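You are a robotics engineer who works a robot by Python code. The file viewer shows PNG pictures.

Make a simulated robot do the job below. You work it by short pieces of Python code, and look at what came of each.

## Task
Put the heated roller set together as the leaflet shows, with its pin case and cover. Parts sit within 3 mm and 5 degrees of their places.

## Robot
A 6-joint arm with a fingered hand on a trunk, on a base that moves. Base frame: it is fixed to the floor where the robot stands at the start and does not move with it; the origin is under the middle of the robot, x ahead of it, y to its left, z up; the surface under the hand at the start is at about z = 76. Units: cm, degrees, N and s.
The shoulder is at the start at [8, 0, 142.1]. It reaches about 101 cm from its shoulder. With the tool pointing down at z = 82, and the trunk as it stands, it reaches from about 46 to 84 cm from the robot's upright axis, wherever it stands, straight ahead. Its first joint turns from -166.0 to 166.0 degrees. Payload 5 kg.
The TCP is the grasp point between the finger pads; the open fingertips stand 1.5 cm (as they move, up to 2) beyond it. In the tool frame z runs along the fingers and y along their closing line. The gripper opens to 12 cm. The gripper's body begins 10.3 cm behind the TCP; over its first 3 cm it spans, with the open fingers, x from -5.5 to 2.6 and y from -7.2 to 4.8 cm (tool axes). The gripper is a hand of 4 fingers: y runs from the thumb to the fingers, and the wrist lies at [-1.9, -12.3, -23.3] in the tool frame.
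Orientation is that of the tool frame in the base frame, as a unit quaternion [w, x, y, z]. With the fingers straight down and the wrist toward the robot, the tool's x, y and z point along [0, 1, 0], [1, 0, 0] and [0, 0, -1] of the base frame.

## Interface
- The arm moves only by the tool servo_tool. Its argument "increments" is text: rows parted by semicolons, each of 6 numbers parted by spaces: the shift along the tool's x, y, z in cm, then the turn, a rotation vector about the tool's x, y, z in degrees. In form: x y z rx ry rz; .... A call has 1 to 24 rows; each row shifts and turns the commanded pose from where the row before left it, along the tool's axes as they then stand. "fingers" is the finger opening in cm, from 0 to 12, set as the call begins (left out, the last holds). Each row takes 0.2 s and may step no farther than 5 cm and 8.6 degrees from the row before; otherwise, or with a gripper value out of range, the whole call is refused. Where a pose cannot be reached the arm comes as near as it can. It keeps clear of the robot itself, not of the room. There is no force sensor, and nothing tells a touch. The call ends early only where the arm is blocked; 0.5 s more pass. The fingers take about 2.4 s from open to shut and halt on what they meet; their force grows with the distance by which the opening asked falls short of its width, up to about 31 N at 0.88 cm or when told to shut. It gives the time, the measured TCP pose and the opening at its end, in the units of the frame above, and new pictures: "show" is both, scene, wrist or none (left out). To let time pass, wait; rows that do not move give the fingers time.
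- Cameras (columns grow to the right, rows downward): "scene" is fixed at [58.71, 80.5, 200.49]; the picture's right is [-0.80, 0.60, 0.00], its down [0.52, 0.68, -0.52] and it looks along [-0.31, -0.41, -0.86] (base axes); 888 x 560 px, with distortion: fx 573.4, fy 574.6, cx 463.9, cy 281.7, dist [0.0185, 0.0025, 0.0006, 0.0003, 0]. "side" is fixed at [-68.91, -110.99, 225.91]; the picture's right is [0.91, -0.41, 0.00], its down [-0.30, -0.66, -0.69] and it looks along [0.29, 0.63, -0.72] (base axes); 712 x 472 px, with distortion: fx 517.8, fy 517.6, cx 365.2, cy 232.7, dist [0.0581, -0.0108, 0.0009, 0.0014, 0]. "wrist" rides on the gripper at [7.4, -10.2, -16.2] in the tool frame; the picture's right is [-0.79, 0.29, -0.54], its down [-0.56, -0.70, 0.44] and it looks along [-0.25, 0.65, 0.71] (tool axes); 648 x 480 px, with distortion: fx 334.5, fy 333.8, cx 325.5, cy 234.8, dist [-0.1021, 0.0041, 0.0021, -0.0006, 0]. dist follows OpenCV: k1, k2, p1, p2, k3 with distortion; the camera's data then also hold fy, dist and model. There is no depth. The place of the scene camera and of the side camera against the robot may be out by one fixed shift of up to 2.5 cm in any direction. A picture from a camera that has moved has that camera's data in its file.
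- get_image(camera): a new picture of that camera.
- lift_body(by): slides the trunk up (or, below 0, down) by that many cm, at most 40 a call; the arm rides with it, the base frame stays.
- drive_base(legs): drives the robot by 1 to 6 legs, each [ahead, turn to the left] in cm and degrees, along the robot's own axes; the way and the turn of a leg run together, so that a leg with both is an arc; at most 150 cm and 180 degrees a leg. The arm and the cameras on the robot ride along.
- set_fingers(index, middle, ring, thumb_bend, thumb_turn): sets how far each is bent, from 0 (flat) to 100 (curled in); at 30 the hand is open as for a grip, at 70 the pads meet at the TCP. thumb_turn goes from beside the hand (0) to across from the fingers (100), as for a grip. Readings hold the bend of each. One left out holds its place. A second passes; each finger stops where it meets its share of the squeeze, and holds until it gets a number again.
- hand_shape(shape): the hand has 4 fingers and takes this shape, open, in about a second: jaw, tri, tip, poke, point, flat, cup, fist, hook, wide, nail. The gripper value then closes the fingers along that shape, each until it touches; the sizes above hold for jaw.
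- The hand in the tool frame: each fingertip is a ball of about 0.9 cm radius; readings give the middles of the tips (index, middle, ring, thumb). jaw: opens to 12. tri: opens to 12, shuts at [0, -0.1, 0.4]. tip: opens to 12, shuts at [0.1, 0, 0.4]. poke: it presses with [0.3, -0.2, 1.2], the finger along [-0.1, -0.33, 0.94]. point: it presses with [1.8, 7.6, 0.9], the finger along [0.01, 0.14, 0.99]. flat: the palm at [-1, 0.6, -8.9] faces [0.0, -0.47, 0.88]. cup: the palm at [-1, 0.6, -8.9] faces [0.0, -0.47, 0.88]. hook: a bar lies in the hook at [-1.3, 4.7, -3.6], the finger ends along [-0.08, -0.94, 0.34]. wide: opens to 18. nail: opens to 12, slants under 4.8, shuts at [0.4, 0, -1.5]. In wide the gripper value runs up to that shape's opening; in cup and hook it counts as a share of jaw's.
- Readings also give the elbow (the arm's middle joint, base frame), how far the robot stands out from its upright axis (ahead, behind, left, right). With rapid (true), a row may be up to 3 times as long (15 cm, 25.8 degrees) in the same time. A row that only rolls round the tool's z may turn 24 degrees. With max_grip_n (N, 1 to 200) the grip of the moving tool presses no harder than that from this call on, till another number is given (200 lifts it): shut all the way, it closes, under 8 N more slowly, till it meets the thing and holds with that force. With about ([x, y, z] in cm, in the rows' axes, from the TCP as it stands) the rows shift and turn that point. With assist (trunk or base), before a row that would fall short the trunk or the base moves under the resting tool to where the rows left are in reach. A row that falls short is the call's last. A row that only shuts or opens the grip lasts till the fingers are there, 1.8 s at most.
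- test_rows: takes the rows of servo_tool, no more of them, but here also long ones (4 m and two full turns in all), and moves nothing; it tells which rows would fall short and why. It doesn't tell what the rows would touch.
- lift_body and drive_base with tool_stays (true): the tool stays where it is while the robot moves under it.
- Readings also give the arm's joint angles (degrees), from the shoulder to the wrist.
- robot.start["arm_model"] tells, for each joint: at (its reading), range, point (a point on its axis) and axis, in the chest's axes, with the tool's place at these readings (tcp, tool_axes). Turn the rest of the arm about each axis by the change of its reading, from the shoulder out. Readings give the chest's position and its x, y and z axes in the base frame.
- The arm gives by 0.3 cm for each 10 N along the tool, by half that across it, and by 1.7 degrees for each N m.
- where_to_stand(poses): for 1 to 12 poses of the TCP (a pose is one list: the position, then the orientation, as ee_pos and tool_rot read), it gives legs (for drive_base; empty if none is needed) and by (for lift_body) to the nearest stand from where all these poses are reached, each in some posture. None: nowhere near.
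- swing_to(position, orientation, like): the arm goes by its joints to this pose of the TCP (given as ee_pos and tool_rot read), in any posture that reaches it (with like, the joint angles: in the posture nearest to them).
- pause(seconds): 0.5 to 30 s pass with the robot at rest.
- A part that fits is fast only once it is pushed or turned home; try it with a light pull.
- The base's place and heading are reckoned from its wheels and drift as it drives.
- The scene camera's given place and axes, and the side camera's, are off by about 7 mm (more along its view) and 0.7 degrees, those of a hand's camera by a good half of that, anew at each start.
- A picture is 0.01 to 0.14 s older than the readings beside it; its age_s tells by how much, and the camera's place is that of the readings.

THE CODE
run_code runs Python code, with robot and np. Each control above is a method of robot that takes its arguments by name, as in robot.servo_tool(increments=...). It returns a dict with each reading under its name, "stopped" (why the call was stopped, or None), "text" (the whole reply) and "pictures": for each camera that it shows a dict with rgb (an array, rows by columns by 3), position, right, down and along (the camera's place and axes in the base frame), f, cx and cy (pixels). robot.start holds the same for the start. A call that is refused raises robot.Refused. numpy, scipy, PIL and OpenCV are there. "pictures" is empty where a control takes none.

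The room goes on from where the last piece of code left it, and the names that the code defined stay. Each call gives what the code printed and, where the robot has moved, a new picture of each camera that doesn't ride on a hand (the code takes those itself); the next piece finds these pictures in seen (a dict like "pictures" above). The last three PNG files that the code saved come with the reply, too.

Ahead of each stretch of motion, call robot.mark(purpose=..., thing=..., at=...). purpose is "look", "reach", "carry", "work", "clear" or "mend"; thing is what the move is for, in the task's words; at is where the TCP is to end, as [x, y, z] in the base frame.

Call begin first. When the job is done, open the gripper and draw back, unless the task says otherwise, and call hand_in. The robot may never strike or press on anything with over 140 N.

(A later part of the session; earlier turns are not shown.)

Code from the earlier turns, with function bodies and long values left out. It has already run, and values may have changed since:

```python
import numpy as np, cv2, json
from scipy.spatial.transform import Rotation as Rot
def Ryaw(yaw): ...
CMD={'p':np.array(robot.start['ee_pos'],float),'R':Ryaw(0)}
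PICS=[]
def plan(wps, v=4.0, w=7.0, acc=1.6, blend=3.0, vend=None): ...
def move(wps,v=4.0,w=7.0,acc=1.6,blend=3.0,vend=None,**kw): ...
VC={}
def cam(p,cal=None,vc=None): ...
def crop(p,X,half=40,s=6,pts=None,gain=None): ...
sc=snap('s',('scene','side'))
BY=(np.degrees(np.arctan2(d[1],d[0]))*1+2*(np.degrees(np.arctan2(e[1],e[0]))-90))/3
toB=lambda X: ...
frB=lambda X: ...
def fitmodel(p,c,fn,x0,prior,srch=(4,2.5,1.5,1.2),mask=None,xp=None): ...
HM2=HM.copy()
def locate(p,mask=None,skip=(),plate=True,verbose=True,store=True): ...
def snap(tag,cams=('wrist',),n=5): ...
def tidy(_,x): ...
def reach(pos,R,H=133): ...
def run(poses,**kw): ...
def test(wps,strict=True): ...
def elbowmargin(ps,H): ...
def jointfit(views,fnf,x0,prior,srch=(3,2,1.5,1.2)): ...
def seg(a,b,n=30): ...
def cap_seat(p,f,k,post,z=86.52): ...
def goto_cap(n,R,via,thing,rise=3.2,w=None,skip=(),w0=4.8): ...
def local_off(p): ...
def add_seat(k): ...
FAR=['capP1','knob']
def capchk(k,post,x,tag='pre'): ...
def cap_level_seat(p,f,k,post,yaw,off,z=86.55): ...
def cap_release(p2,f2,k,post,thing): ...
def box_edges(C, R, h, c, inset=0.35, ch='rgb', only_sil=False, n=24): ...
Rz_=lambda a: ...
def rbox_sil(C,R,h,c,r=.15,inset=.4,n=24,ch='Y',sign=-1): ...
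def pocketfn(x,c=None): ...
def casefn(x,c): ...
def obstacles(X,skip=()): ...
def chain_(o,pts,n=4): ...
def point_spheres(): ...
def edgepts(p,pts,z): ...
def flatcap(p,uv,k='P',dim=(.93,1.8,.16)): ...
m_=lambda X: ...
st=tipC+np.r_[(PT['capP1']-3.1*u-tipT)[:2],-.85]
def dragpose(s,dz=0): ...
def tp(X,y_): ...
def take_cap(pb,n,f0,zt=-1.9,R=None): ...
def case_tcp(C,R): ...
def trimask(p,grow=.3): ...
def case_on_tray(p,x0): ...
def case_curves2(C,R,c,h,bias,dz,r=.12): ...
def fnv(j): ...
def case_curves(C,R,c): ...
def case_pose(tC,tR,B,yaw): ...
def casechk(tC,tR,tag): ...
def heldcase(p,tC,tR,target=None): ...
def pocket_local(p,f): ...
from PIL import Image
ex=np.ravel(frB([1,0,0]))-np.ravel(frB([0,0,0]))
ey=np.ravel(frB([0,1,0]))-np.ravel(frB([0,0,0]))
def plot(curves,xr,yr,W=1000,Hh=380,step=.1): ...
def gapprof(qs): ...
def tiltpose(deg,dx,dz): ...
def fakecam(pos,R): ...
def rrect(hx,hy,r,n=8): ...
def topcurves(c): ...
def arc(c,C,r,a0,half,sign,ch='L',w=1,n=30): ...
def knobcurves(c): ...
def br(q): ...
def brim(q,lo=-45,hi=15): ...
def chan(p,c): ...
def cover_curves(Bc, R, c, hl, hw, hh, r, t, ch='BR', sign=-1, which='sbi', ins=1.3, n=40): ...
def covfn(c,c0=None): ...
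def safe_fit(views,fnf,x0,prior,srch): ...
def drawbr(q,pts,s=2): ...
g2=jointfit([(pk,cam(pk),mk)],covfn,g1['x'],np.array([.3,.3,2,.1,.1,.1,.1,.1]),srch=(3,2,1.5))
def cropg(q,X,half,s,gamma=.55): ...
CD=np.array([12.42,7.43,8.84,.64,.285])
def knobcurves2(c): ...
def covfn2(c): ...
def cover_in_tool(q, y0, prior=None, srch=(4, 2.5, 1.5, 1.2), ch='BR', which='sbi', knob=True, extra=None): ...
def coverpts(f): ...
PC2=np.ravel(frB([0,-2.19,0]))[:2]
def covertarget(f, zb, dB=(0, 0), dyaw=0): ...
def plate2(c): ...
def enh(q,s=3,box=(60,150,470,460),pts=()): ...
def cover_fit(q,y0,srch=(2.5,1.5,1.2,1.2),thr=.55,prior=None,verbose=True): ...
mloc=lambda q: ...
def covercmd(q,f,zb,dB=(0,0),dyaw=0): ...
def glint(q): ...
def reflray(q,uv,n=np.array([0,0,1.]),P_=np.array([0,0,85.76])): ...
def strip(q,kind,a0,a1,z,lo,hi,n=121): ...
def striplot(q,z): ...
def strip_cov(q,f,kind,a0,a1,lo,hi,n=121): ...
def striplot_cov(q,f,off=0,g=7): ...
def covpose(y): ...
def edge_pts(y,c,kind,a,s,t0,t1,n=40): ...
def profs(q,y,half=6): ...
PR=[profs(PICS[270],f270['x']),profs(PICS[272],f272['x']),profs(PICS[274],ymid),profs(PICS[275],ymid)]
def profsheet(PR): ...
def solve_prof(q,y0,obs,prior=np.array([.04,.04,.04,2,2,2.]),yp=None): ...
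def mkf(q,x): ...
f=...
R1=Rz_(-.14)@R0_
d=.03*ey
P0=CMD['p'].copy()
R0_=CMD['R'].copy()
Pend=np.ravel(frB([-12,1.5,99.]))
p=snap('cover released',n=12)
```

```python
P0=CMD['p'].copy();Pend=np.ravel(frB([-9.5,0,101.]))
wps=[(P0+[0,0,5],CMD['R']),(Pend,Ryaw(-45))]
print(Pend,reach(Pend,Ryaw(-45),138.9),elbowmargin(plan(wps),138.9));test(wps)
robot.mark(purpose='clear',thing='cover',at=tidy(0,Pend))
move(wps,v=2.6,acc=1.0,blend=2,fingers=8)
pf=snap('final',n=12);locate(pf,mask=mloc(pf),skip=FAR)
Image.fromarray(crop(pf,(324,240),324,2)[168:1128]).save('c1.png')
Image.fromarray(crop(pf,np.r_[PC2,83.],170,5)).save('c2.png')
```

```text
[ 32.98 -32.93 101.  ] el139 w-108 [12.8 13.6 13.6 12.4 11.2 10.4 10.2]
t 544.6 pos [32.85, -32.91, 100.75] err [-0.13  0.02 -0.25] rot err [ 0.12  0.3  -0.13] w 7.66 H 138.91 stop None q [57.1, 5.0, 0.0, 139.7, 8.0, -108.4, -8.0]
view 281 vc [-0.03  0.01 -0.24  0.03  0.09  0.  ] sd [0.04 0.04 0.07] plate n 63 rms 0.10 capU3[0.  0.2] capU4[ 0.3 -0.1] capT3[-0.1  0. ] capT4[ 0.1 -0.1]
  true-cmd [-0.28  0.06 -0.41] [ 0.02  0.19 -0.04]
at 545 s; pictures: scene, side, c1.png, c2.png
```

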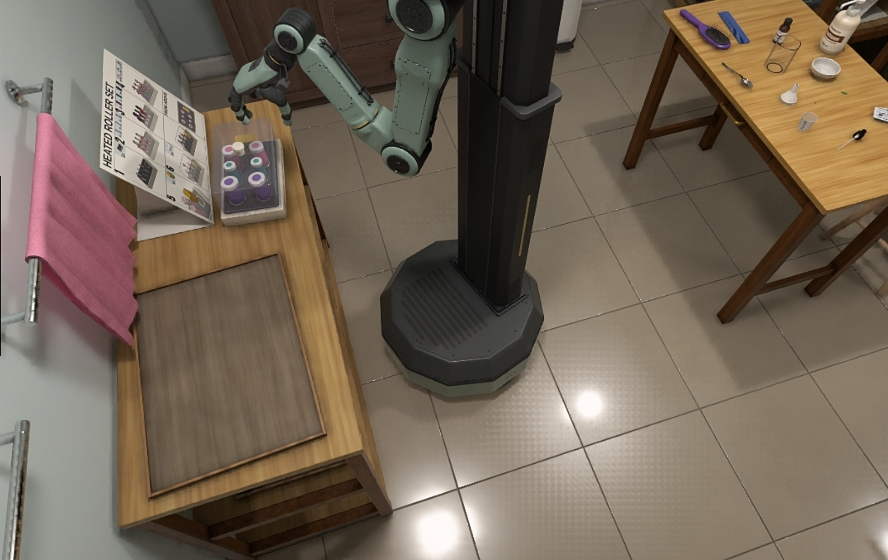

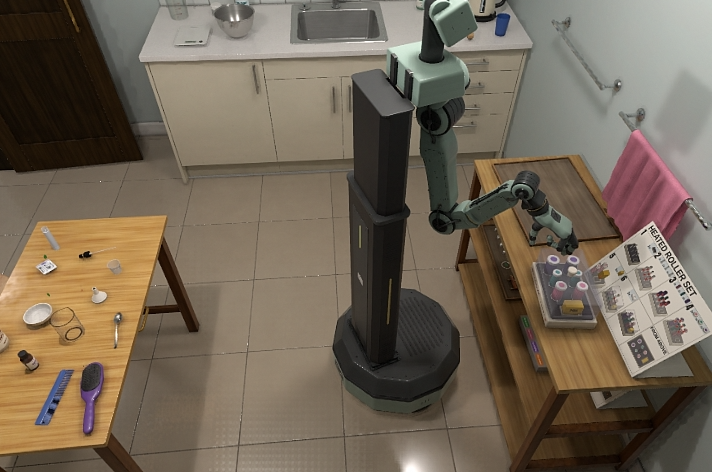

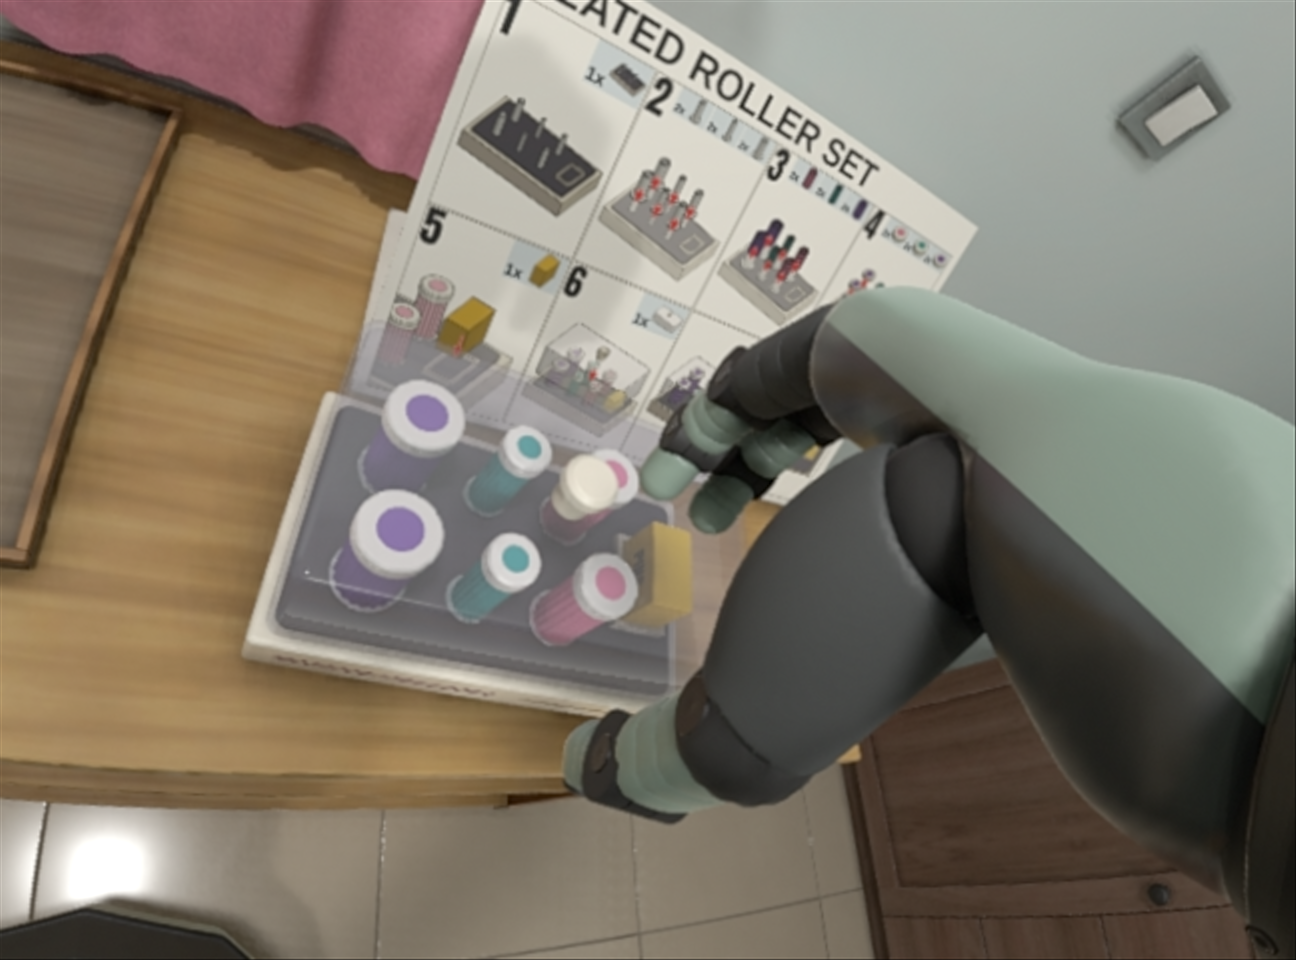

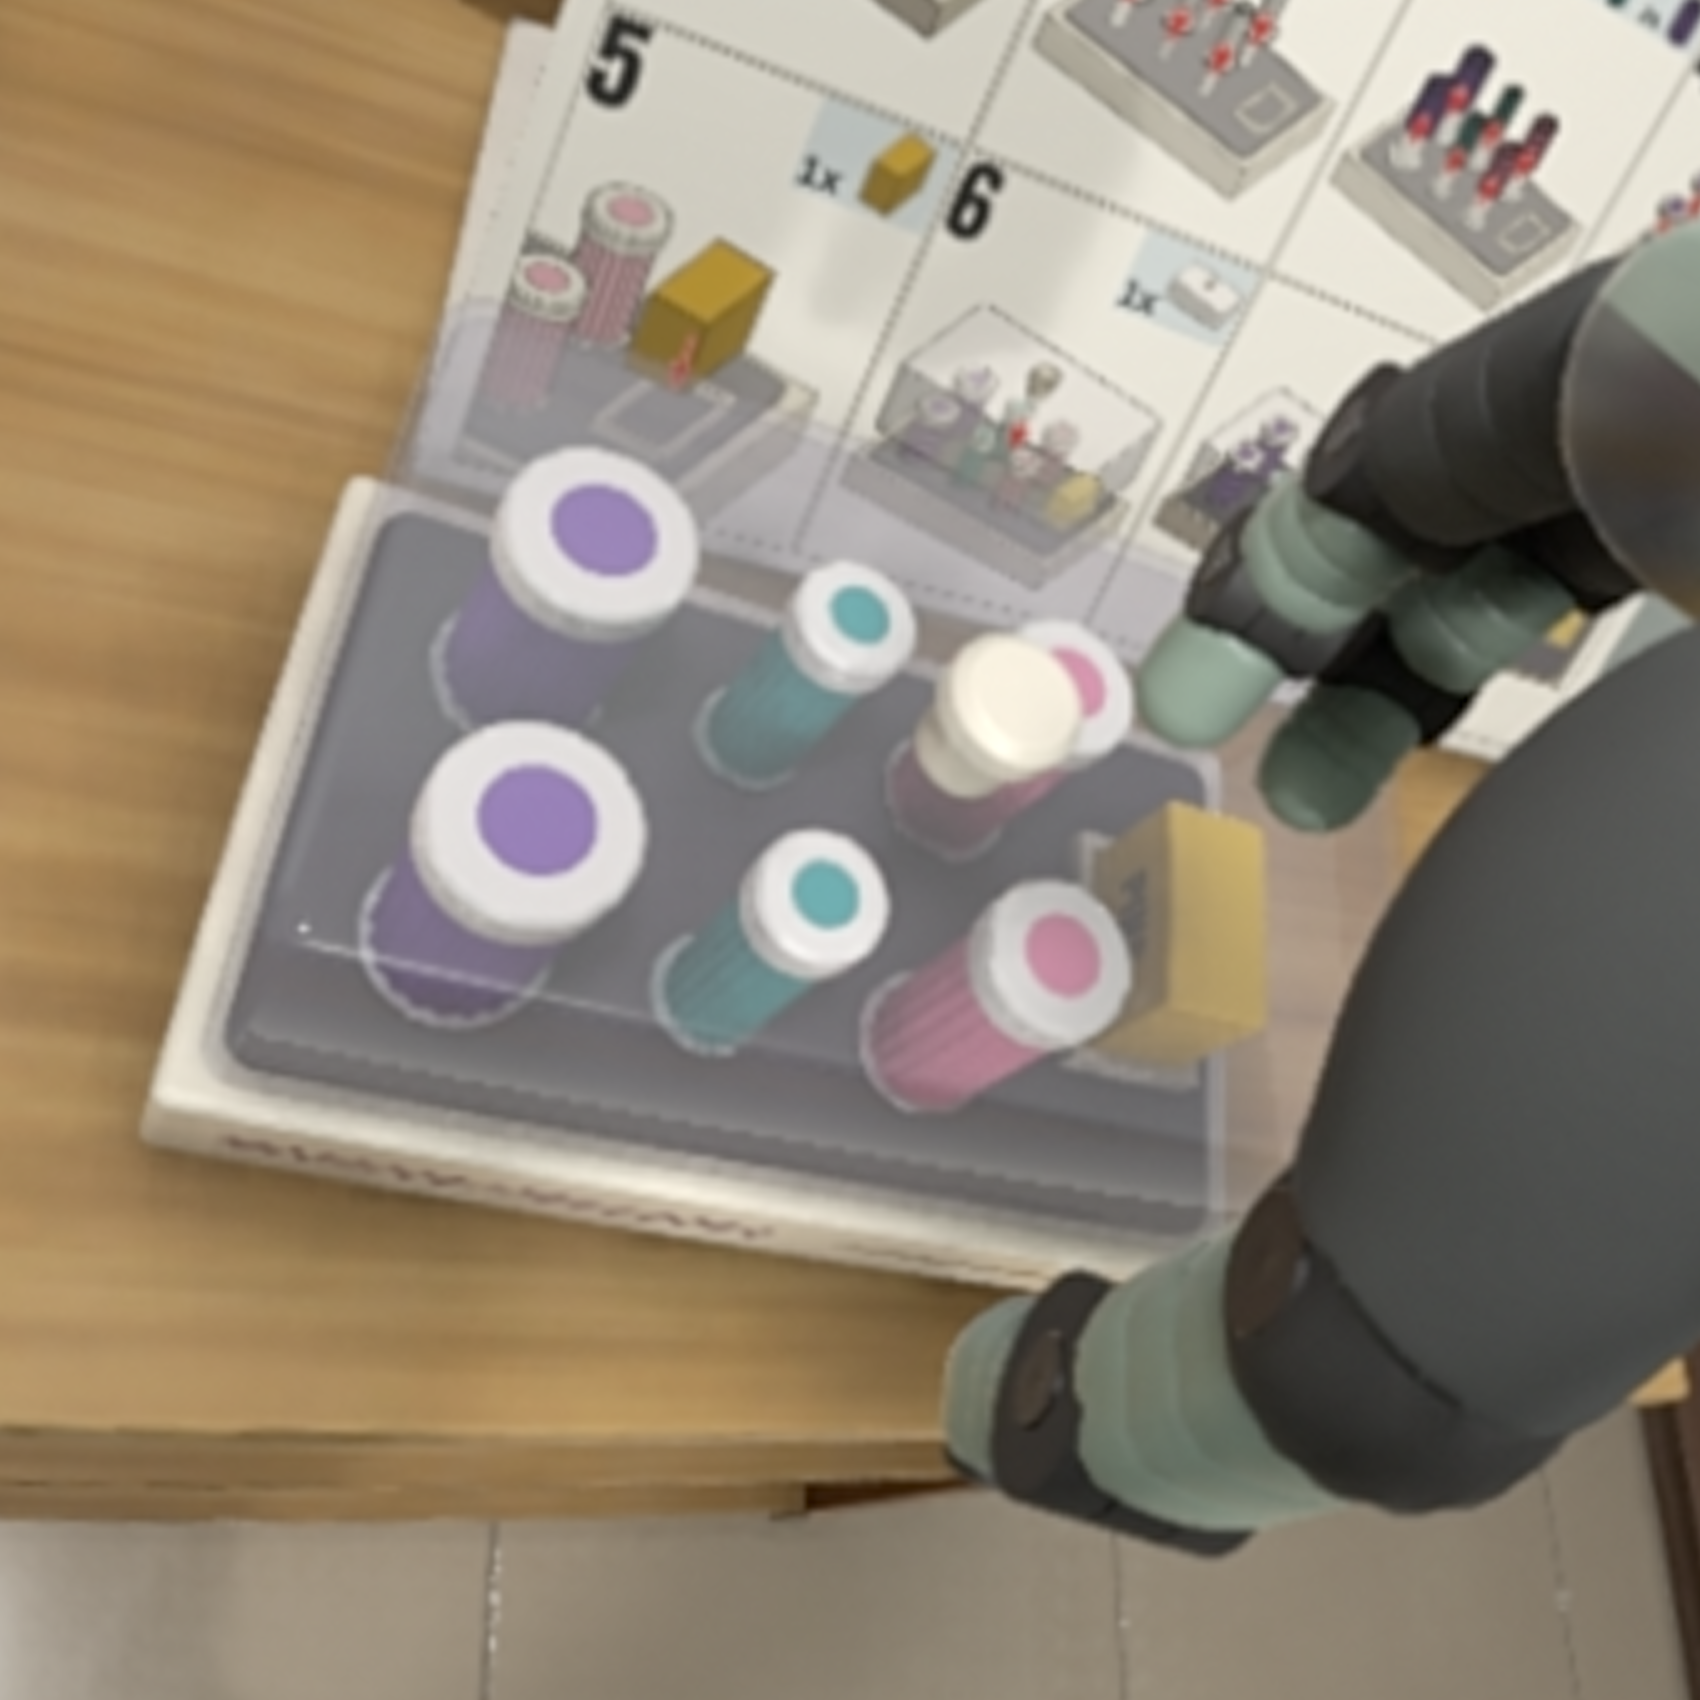

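```python
def knobw(c):
    def fn(y):
        C=lambda z:np.ravel(frB([y[0],-2.19+y[1],y[2]+z-76.92]))
        return [arc(c,C(88.19),1.49,180,45,0),arc(c,C(88.18),1.5,105,18,0,n=10),arc(c,C(88.18),1.5,-105,18,0,n=10),arc(c,C(88.18),1.5,-15,45,-1,w=.4),arc(c,C(87.57),1.5,-30,45,-1,w=.4),arc(c,C(85.76),1.11,-10,50,-1)]
    return fn
vs=[(q,cam(q),trimask(q,.1)) for q in(PICS[280],pf)]
g=jointfit(vs,knobw,np.array([0,0,80.15]),np.array([1,1,1.]),srch=(2,1.5,1.2));print('knob: offset from plate centre, cover bottom z',g['x'],g['rms'],g['n'])
def covw(c):
    def fn(y):
        R=Rot.from_rotvec(np.radians([y[4],y[5],0])).as_matrix()@Rz_(BY-90+y[3]);return cover_curves(np.ravel(frB([y[0],-2.19+y[1],y[2]])),R,c,*CD,which='sb',n=60)
    return fn
g2=jointfit([(q,cam(q),mloc(q)) for q in(PICS[280],pf)],covw,np.array([0,0,80.15,0,0,0]),np.array([1,1,1.,2,2,2]),srch=(2,1.5,1.2));print('walls',g2['x'],g2['rms'],g2['n'])
# height of the rim: foot of the plate's step in oblique stored views, and the plate's top from the far edges
for i in(171,76,102,169,134,173):
    q=PICS[i];c=cam(q);o=[]
    for nm,X,Xo in(('-x',seg([-7.01,8,80.3],[-7.01,-12,80.3],40),[-.1,0,0]),('+x',seg([7.01,8,80.3],[7.01,-12,80.3],40),[.1,0,0]),('+y',seg([-5.5,9.84,80.3],[5.5,9.84,80.3],30),[0,.1,0])):
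        try:
            h=fitmodel(q,c,lambda y:[(frB(X+[0,0,y[0]]),frB(X+Xo+[0,0,y[0]]),1,'L',1)],np.zeros(1),np.array([2.]),srch=(2.5,1.5),mask=HM2)
            if h['n'][0]>8:o.append('%s z %.2f (%d)'%(nm,80.3+h['x'][0],h['n'][0]))
        except Exception as e: pass
    print(i,np.ravel(toB(c['position'])),VC.get(i),o)
sc=snap('final fixed',cams=('scene','side'),n=5)
st=robot.start['pictures'];print(list(st.keys()))
Image.fromarray(np.vstack([np.hstack([st['scene']['rgb'],sc['scene']['rgb']])]).astype(np.uint8)).save('c1.png')
Image.fromarray(np.hstack([st['side']['rgb'],sc['side']['rgb']]).astype(np.uint8)).save('c2.png')
Image.fromarray(np.hstack([crop(sc['scene'],(250,170),65,7),crop(sc['side'],(568,290),50,7+0)[:0].reshape(0,0,3) if False else cv2.resize(crop(sc['side'],(568,290),50,9),(910,910))])).save('c3.png')
```

```text
knob: offset from plate centre, cover bottom z [-0.03  0.01 80.12] 0.11006946312760252 [105, 133]
Traceback (most recent call last):
  File "code286", line 12, in <module>
    g2=jointfit([(q,cam(q),mloc(q)) for q in(PICS[280],pf)],covw,np.array([0,0,80.15,0,0,0]),np.array([1,1,1.,2,2,2]),srch=(2,1.5,1.2));print('walls',g2['x'],g2['rms'],g2['n'])
  File "code159", line 14, in jointfit
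    s=least_squares(lambda y:np.concatenate([eres(c_,fnf(c_)(y),D) for (p_,c_,m_),D in zip(views,Ds)]+[(y-x0)/prior*.3]),x,loss='cauchy',f_scale=.15*s_+.1);x=s.x
ValueError: could not broadcast input array from shape (152,) into shape (183,)
at 545 s; pictures: none, as the robot has not moved
```

```python
for i in(171,76,102,169,134,173):
    q=PICS[i];c=cam(q);o=[]
    for nm,X,Xo in(('-x',seg([-7.01,8,80.3],[-7.01,-12,80.3],40),[-.1,0,0]),('+x',seg([7.01,8,80.3],[7.01,-12,80.3],40),[.1,0,0]),('+y',seg([-5.5,9.84,80.3],[5.5,9.84,80.3],30),[0,.1,0])):
        try:
            h=fitmodel(q,c,lambda y:[(frB(X+[0,0,y[0]]),frB(X+Xo+[0,0,y[0]]),1,'L',1)],np.zeros(1),np.array([2.]),srch=(2.5,1.5),mask=HM2)
            if h['n'][0]>8:o.append('%s z %.2f (%d)'%(nm,80.3+h['x'][0],h['n'][0]))
        except Exception as e: pass
    print(i,np.ravel(toB(c['position'])),VC.get(i),o)
sc=snap('final fixed',cams=('scene','side'),n=8)
st=robot.start['pictures'];print(list(st.keys()))
Image.fromarray(np.hstack([st['scene']['rgb'],sc['scene']['rgb']]).astype(np.uint8)).save('c1.png')
Image.fromarray(np.hstack([st['side']['rgb'],sc['side']['rgb']]).astype(np.uint8)).save('c2.png')
Image.fromarray(np.hstack([crop(sc['scene'],(250,170),65,7),cv2.resize(crop(sc['side'],(568,290),50,9),(910,910))])).save('c3.png')
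```

```text
171 [-23.33  12.76  94.78] [0. 0. 0. 0. 0. 0.] ['-x z 80.30 (40)', '+x z 80.15 (10)', '+y z 80.87 (30)']
76 [-14.68   3.05 101.87] [ 0.05 -0.04 -0.22 -0.03  0.07  0.14] ['-x z 80.33 (32)', '+x z 80.41 (19)', '+y z 80.33 (30)']
102 [-14.77  12.76 102.18] [ 0.06  0.09  0.03  0.04 -0.07  0.07] ['-x z 80.31 (34)', '+y z 80.37 (30)']
169 [-29.18   1.69 111.  ] [ 0.   -0.08  0.03  0.22  0.24 -0.04] ['-x z 80.31 (19)', '+x z 80.45 (26)', '+y z 80.31 (30)']
134 [-11.46  41.47  97.91] [-0.03 -0.03 -0.06  0.01  0.05 -0.05] ['+y z 80.29 (19)']
173 [-6.28 42.92 95.71] [-0.03  0.01 -0.05  0.14 -0.05  0.01] ['-x z 78.67 (23)', '+x z 80.53 (25)', '+y z 80.24 (18)']
['scene', 'wrist', 'side']
at 545 s; pictures: c1.png, c2.png, c3.png
```

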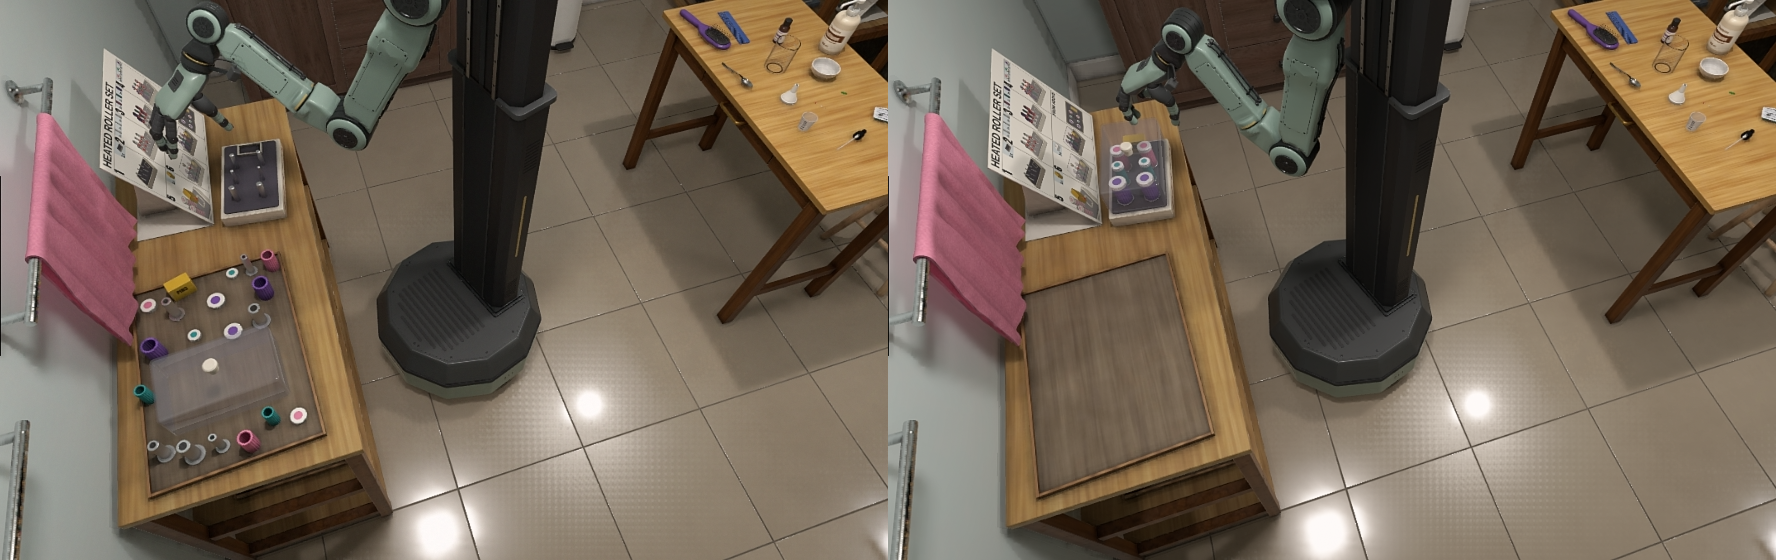

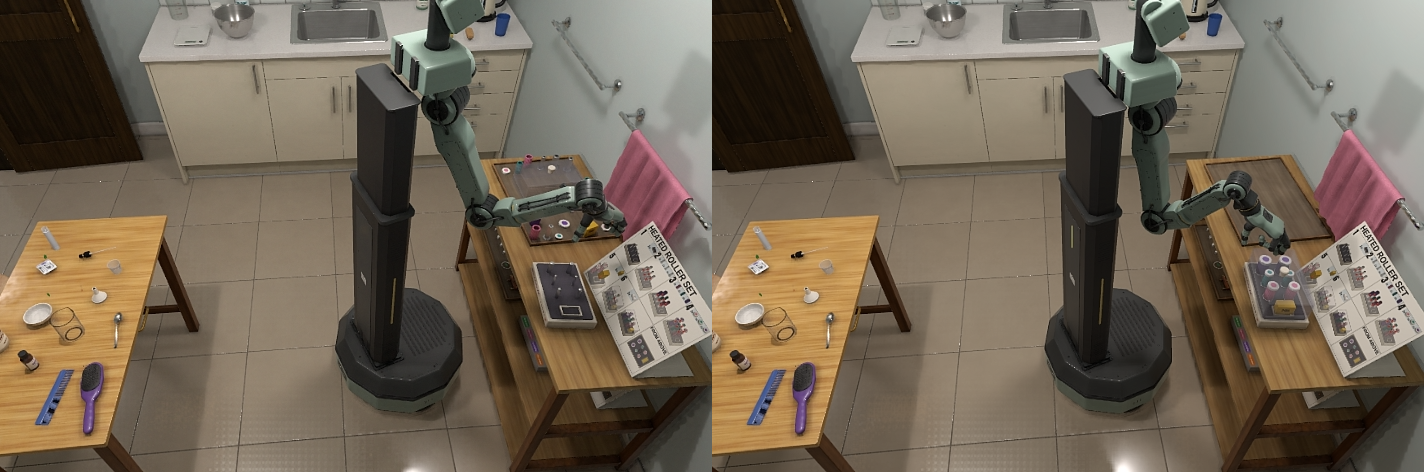

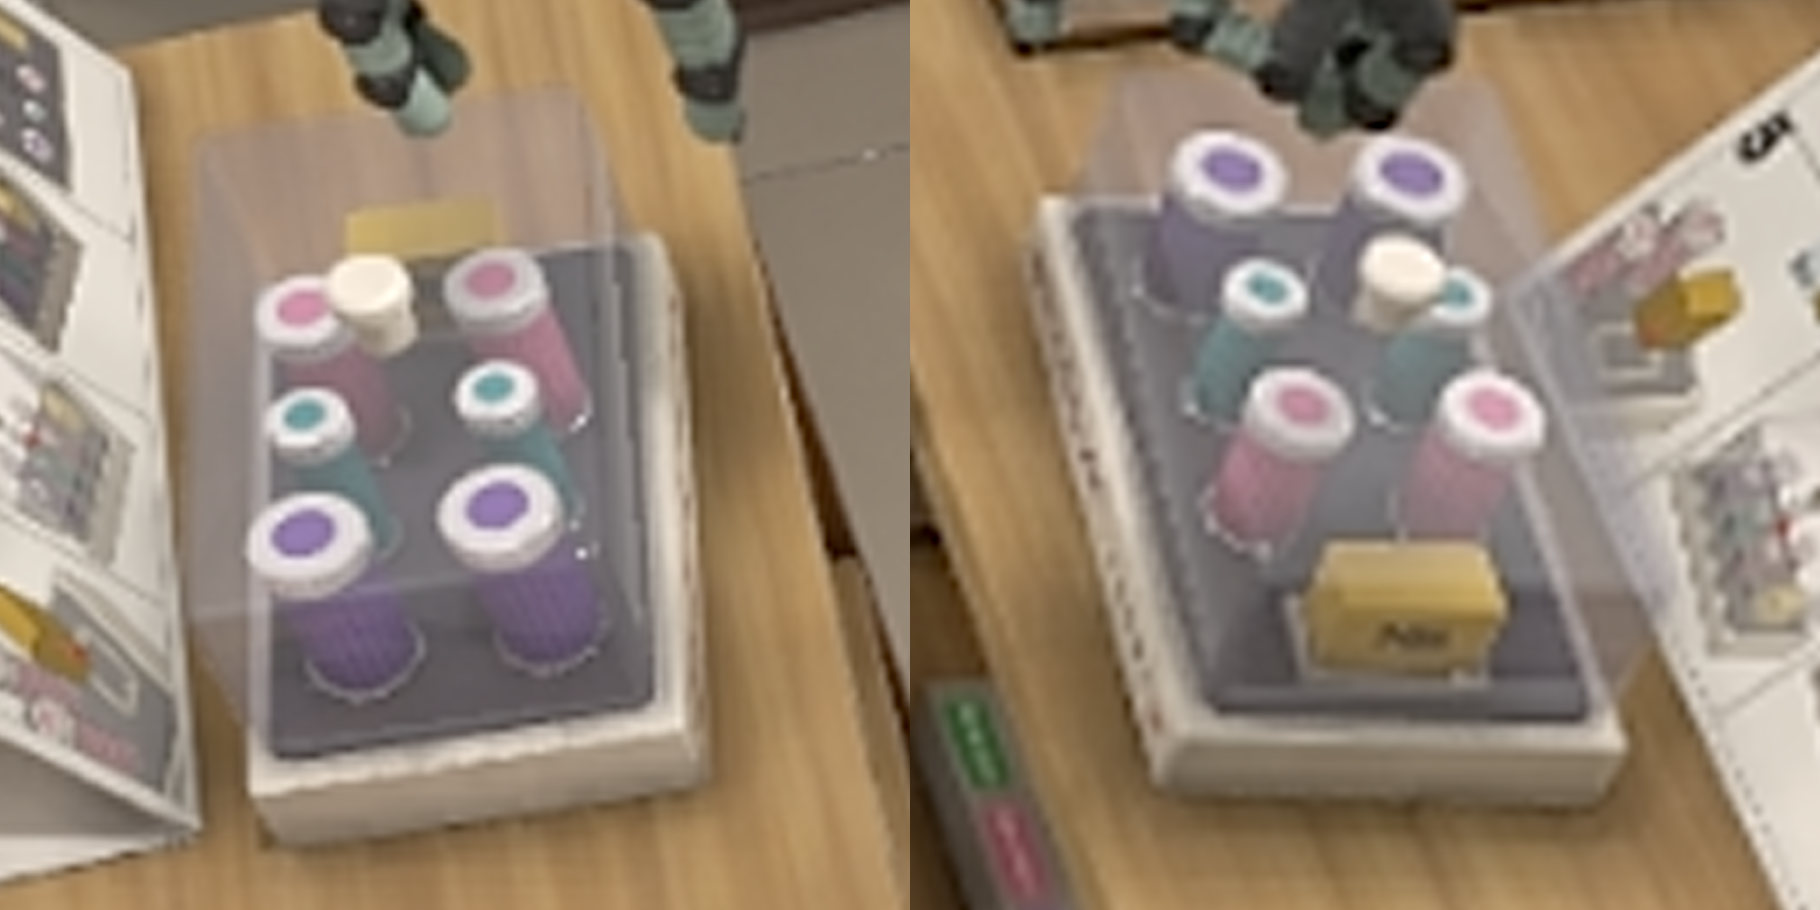

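Request:
hand_in()

```text
Handed in.
```

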